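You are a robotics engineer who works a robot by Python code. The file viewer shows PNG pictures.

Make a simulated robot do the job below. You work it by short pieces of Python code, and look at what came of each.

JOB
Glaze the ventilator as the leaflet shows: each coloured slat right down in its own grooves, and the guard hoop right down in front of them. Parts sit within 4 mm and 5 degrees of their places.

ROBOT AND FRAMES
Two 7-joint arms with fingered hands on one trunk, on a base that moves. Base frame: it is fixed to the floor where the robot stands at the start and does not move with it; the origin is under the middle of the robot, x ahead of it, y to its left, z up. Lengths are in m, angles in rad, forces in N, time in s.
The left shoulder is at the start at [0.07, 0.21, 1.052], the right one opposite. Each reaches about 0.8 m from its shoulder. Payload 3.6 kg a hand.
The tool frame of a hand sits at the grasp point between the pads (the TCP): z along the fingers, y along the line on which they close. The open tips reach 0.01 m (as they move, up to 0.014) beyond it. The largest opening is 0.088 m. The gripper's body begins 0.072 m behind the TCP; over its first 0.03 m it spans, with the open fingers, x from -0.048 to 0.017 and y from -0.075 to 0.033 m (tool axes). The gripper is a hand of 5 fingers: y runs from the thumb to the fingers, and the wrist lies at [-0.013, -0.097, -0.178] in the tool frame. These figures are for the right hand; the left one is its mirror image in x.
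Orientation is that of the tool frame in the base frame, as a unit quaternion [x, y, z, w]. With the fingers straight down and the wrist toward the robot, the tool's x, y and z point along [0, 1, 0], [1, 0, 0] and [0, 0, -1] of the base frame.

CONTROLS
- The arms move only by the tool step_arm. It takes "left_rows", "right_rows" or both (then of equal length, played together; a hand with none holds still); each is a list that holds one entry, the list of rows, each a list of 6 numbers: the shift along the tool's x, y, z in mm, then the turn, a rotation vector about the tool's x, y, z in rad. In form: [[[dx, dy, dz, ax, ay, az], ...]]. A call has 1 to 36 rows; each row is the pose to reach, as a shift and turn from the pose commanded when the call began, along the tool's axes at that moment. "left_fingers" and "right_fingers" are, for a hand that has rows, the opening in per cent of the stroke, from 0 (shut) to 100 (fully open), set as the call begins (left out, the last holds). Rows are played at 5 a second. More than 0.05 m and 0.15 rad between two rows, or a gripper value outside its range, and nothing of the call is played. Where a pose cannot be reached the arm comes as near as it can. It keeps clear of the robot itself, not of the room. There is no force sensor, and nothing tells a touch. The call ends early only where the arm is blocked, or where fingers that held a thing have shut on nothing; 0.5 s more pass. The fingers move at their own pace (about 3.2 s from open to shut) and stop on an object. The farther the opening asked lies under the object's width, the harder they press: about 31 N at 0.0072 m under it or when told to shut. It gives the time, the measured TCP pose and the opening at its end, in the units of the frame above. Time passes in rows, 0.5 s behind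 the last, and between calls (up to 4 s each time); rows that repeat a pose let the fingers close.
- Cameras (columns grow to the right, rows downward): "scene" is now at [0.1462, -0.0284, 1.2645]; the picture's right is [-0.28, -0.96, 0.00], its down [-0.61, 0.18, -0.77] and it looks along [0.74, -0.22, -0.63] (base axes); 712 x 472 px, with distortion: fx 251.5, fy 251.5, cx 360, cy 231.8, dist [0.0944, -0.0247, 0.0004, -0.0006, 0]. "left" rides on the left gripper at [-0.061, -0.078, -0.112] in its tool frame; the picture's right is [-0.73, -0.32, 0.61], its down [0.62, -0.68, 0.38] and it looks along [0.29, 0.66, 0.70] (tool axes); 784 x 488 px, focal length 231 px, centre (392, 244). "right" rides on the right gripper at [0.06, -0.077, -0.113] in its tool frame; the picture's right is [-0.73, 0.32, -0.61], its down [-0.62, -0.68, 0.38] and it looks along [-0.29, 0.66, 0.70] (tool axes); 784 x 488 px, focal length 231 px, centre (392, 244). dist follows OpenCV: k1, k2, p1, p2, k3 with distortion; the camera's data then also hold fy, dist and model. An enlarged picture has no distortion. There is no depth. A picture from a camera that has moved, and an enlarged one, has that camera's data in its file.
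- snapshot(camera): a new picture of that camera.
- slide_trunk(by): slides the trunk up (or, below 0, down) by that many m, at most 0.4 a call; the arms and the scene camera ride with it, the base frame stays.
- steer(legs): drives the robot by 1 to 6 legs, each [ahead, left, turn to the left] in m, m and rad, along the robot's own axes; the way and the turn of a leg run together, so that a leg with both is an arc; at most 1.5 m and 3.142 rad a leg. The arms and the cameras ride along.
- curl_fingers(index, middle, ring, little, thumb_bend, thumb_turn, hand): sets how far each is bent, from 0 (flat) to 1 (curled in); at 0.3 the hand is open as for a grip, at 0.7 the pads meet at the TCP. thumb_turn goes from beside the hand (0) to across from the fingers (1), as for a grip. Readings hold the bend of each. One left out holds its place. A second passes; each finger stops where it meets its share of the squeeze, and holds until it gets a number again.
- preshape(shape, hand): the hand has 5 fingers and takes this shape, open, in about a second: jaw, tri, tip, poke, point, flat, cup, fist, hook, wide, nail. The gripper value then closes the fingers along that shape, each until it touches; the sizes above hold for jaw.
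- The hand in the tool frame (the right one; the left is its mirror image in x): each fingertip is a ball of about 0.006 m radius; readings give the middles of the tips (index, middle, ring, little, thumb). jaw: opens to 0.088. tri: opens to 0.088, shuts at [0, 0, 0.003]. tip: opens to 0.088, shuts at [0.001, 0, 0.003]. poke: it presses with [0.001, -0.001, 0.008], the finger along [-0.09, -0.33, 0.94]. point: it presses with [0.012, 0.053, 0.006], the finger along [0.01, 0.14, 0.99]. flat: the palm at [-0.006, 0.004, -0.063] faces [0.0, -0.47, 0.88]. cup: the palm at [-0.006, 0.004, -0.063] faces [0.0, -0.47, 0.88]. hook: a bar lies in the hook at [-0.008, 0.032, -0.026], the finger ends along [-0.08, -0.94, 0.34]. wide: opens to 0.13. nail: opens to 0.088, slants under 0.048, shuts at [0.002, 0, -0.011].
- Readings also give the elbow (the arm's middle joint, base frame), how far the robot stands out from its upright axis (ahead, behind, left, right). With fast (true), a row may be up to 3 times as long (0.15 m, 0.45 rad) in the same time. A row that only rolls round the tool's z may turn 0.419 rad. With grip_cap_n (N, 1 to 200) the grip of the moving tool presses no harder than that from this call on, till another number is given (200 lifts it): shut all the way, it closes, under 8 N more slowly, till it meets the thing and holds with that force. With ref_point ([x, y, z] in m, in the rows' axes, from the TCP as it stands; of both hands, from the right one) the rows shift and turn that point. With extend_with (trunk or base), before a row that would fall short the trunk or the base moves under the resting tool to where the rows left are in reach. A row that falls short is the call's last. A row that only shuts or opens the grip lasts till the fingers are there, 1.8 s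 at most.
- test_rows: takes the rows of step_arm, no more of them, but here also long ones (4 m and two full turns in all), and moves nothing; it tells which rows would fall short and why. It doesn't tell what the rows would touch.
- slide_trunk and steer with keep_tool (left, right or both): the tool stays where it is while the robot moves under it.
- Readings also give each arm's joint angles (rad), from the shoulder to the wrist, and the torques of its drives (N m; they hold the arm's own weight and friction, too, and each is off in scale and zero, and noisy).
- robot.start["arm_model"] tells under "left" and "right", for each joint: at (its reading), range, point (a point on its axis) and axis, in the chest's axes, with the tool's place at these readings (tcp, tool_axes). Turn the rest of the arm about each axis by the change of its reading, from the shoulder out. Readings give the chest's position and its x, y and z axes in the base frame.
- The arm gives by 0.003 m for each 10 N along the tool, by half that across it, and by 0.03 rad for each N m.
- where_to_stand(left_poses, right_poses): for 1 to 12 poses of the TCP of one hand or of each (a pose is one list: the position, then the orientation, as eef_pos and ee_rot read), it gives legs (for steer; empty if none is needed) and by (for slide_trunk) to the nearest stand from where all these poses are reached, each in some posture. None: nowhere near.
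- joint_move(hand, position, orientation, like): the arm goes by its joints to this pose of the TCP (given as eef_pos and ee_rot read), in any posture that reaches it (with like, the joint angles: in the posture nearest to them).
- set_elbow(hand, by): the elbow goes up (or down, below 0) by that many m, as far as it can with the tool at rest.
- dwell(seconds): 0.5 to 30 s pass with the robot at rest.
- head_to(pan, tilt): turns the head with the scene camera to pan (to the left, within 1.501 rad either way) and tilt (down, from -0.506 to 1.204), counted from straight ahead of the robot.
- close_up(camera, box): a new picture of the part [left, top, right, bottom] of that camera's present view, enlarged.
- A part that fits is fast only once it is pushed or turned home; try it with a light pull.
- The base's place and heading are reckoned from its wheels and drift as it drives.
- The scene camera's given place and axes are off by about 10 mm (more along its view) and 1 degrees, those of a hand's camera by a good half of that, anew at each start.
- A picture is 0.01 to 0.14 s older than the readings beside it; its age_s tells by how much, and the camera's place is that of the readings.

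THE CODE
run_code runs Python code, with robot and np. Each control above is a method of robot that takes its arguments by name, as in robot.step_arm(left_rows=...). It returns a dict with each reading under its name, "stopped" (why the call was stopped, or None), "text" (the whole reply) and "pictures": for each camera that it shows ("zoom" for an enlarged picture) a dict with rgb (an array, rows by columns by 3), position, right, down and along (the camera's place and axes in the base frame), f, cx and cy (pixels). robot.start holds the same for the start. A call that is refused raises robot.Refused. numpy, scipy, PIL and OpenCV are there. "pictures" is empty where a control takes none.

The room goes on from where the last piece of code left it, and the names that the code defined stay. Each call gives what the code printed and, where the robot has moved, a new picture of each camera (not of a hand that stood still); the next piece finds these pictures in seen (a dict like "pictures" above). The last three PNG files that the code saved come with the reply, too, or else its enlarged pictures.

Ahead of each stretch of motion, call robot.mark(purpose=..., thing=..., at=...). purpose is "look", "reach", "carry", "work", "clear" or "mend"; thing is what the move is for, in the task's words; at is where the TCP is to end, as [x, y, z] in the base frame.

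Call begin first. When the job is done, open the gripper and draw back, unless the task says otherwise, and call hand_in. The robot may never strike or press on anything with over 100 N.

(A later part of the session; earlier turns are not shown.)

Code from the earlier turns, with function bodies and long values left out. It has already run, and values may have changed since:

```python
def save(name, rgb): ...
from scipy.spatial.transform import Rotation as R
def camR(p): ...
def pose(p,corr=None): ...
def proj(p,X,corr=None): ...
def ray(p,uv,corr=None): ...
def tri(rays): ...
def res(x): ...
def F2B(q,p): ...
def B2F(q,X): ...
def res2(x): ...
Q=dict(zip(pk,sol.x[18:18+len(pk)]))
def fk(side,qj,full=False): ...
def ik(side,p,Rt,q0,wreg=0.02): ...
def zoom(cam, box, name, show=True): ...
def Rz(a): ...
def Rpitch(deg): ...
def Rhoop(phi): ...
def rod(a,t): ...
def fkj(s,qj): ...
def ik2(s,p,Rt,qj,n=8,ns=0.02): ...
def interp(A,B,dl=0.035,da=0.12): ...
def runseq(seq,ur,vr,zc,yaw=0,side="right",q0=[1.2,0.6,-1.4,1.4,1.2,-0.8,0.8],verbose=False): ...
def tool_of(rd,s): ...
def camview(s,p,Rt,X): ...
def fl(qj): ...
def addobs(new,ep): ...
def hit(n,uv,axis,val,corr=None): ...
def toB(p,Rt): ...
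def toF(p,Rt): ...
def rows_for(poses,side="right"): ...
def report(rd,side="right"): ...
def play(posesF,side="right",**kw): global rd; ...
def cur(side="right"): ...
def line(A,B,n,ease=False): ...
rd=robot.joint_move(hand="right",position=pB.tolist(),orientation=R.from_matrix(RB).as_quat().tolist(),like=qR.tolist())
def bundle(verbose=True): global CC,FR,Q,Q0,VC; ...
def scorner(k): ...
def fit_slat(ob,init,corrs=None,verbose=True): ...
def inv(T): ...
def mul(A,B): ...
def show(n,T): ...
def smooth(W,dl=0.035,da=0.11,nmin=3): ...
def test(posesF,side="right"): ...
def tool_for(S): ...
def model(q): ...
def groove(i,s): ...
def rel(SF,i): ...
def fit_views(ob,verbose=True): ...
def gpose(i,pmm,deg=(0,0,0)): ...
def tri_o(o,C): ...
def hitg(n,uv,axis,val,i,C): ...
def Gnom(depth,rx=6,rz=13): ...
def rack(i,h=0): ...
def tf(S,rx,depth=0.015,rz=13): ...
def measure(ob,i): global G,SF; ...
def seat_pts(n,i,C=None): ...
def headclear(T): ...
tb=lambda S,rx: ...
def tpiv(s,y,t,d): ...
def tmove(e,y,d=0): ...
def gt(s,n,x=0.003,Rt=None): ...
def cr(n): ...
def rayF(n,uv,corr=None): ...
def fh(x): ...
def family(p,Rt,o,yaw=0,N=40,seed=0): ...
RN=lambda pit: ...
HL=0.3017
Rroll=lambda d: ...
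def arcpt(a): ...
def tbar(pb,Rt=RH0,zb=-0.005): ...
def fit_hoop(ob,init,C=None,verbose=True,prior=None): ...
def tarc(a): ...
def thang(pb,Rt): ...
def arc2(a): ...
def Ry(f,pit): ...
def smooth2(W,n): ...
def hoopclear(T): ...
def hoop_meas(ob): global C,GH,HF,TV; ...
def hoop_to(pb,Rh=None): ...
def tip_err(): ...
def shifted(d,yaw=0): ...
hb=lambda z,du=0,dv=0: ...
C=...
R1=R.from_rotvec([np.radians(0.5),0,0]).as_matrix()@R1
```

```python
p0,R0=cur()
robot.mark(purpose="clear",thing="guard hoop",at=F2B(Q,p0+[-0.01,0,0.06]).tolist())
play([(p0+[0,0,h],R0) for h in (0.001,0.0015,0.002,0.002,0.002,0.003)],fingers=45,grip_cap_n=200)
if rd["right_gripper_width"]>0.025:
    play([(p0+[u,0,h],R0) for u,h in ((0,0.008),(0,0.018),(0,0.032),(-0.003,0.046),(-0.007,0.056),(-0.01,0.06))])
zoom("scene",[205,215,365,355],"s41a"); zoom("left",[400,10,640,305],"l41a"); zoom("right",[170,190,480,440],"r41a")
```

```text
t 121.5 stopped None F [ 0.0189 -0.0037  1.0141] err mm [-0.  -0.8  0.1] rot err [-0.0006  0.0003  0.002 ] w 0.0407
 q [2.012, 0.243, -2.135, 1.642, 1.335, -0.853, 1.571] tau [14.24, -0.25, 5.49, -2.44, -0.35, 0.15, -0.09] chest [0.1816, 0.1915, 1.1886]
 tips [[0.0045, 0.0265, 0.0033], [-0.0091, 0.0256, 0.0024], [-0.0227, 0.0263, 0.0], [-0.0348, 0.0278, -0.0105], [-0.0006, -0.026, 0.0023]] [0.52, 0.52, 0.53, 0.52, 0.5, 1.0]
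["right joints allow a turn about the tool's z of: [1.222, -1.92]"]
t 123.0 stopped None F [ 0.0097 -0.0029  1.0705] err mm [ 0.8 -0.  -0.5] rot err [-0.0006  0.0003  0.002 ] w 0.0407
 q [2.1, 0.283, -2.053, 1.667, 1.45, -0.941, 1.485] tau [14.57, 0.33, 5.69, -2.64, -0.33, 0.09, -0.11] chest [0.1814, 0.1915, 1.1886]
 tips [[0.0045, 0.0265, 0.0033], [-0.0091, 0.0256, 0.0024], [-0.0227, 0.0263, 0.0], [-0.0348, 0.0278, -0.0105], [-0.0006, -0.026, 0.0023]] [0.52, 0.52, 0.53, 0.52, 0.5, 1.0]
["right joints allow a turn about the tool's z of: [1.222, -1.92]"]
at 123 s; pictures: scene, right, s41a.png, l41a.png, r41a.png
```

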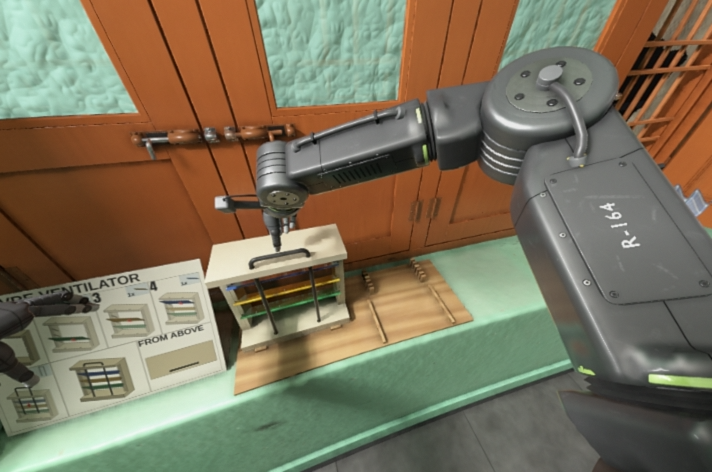

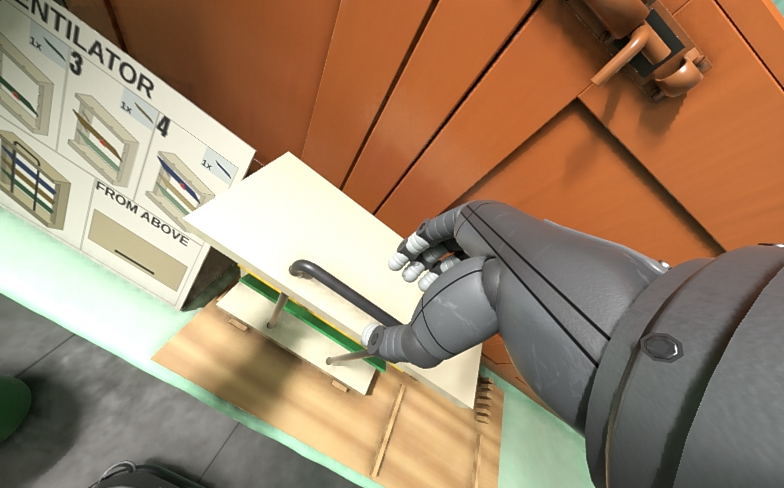

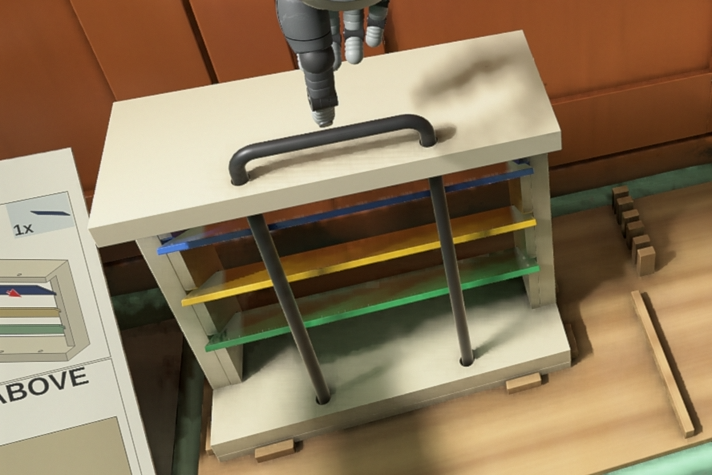

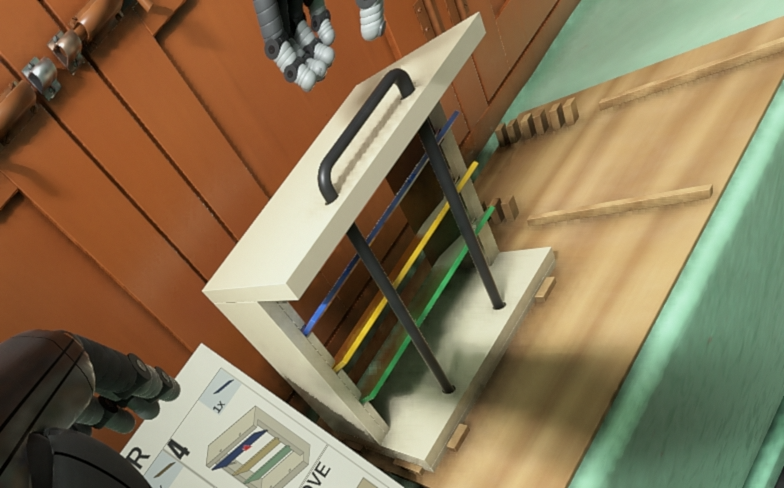

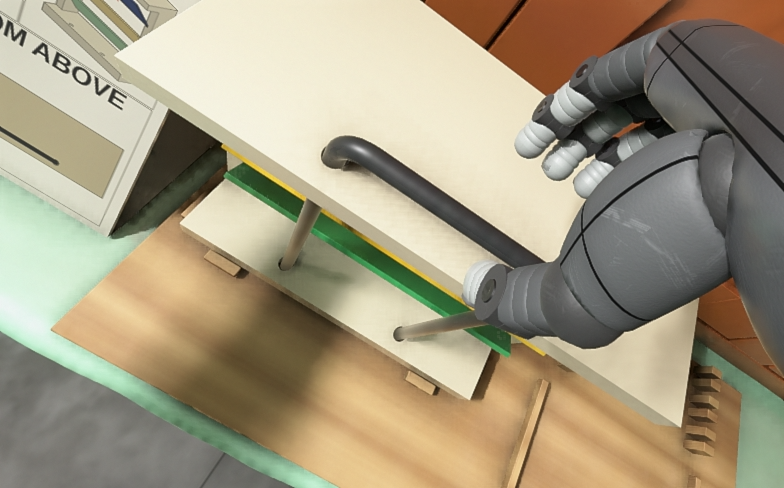

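```python
ob={"s41a":{"TFL":(88,228),"TBL":(114,102),"TBR":(523,30),"TFR":(560,131),"TFRb":(562,150),"BFL":(210,446),"BFR":(571,350),"LPi":(243,383),"bar":[(275,147),(390,124)],"p":[(260,228),(318,385)],"m":[(438,190),(465,350)]},
"l41a":{"TFR":(479,12),"TFRb":(487,33),"TFL":(286,285),"TBL":(202,291),"TFLb":(298,300),"BFR":(551,247),"BFL":(423,461),"bar":[(335,152),(380,92)],"p":[(360,243),(443,380)],"m":[(432,145),(495,294)]},
"r41a":{"TFL":(114,55),"TFR":(681,426),"BFL":(179,224),"BFR":(471,399),"bar":[(390,171),(500,244)]}}
C=fit_views(ob); HF=fit_hoop(ob,(np.array([Q["hu"],0,1.02]),Rpitch(90)),C)
print("bar",(HF[0]-[Q["hu"],0,Q["zt"]])*1000,"legs",HF[1][:,2],"tip depth",(Q["zb"]-HF[0][2]+HL)*1000)
print("sill seam",[(Q["zb"]-hit(n,uv,0,0)[2])*1000 for n,uv in [("s_bot",(648,298)),("s_bot",(350,327)),("l_gr1",(708,412))]],"sill bottom",(Q["zb"]-hit("s_bot",(650,309),0,0)[2])*1000)
for i,(a,b) in enumerate([({"s41a":(207,352),"l41a":(373,399)},{"s41a":(540,271),"l41a":(496,208)}),({"s41a":(183,307),"l41a":(345,365)},{"s41a":(537,225),"l41a":(479,163)}),({"s41a":(157,255),"l41a":(315,326)},{"s41a":(534,174),"l41a":(459,113)})]):
    print(i,[(mul(inv(groove(i,0)),(B2F(Q,tri_o(o,C)[0]),np.eye(3)))[0]*1000).round(1) for o in (a,b)])
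zoom("scene",[62,345,142,410],"leaf")
```

```text
scene [ 0.0002  0.0004  0.0002 -0.      0.      0.0006] max res 1.0
right [-0.0004  0.0012 -0.0005 -0.0007  0.0011  0.0019] max res 1.1
left [ 0.0001 -0.0016 -0.      0.0016  0.0006 -0.0007] max res 1.1
hoop res [ 0.3 -0.3 -0.1  0.1  0.4 -0.3  0.3  0.  -0.2 -0.1 -0.1 -0.1  0.1  0.2]
bar [-1.1257 -0.7055 23.4846] legs [ 0.0022  0.0035 -1.    ] tip depth 16.393630790981828
sill seam [np.float64(18.917772168927314), np.float64(18.536521562751762), np.float64(21.199976965643465)] sill bottom 27.356177807574266
0 [array([130.8,  -3.2, -23.6]), array([-131.1,   -2.6,  -26.7])]
1 [array([131.5,  -3. , -23.8]), array([-131.3,   -2.3,  -27. ])]
2 [array([131.5,  -3.4, -23.6]), array([-132. ,   -2.3,  -25.6])]
at 123 s; pictures: leaf.png
```

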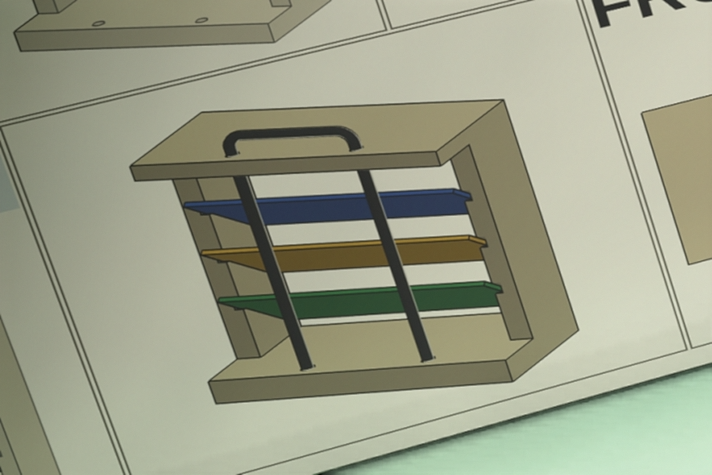

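```python
T=(np.array([-0.09,-0.24,1.14]),Rpitch(88))
path=smooth2([cur(),(np.array([-0.025,-0.05,1.11]),line(cur(),T,4)[0][1]),T],13); r=test(path)
if "every row is in reach" in r["text"]:
    robot.mark(purpose="clear",thing="ventilator",at=F2B(Q,T[0]).tolist())
    play(path,fingers=100)
    zoom("scene",[190,205,490,400],"s42a"); zoom("left",[400,10,640,305],"l42a")
```

```text
13 every row is in reach
right fingertips at the last pose, as now bent (base frame): [[0.63, -0.09, 1.138], [0.628, -0.104, 1.138], [0.626, -0.117, 1.141], [0.626, -0.13, 1.151], [0.577, -0.087, 1.137]]
t 126.1 stopped None F [-0.0899 -0.2401  1.1394] err mm [ 0.1 -0.1 -0.6] rot err [-0.0017 -0.0006  0.0013] w 0.0872
 q [2.55, 1.045, -2.229, 2.238, 1.436, -1.166, 1.168] tau [8.92, -5.88, 5.45, -2.53, -0.4, 0.17, -0.08] chest [0.1791, 0.19, 1.1896]
 tips [[0.0053, 0.0486, 0.0022], [-0.0097, 0.0489, 0.0037], [-0.023, 0.05, 0.0001], [-0.0365, 0.0483, -0.0168], [0.0001, -0.0501, 0.0006]] [0.3, 0.3, 0.3, 0.29, 0.33, 0.97]
["right joints allow a turn about the tool's z of: [1.222, -1.92]"]
at 126 s; pictures: scene, right, s42a.png, l42a.png
```

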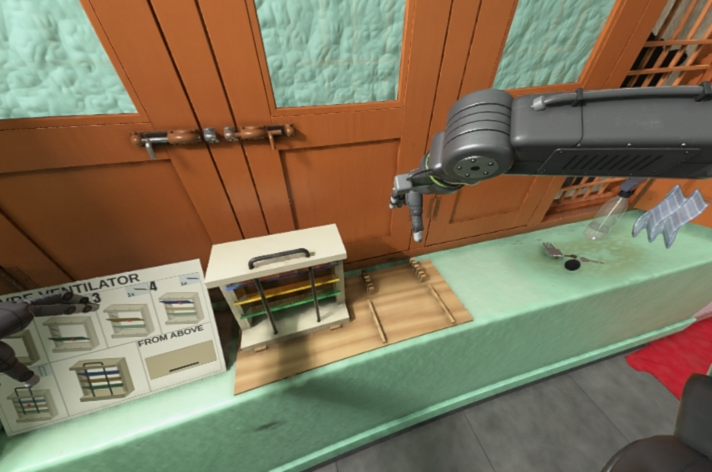

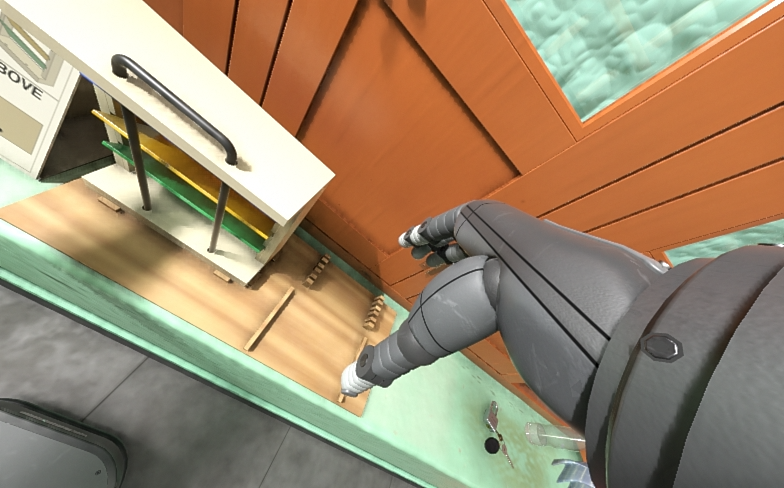

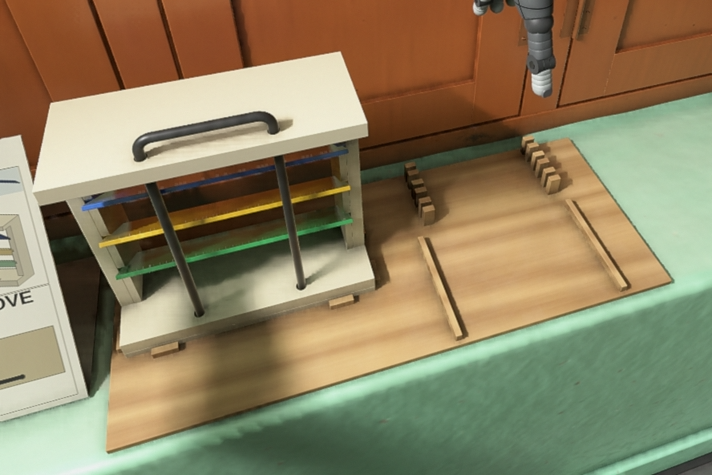

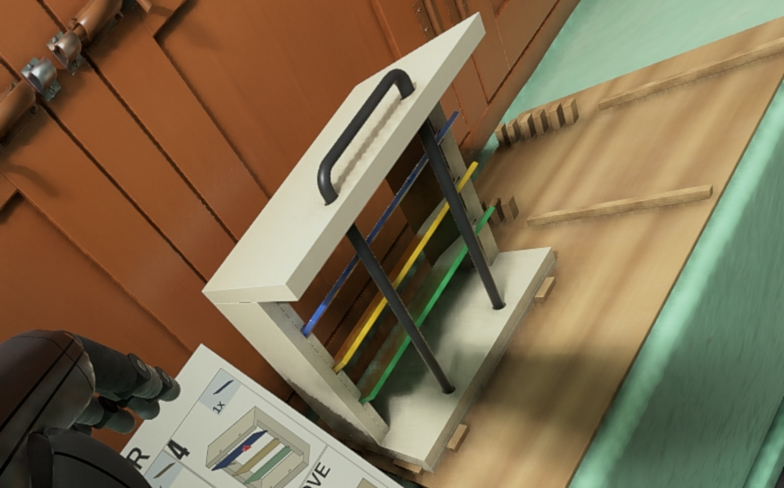

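Request:
hand_in()

```text
Handed in.
```

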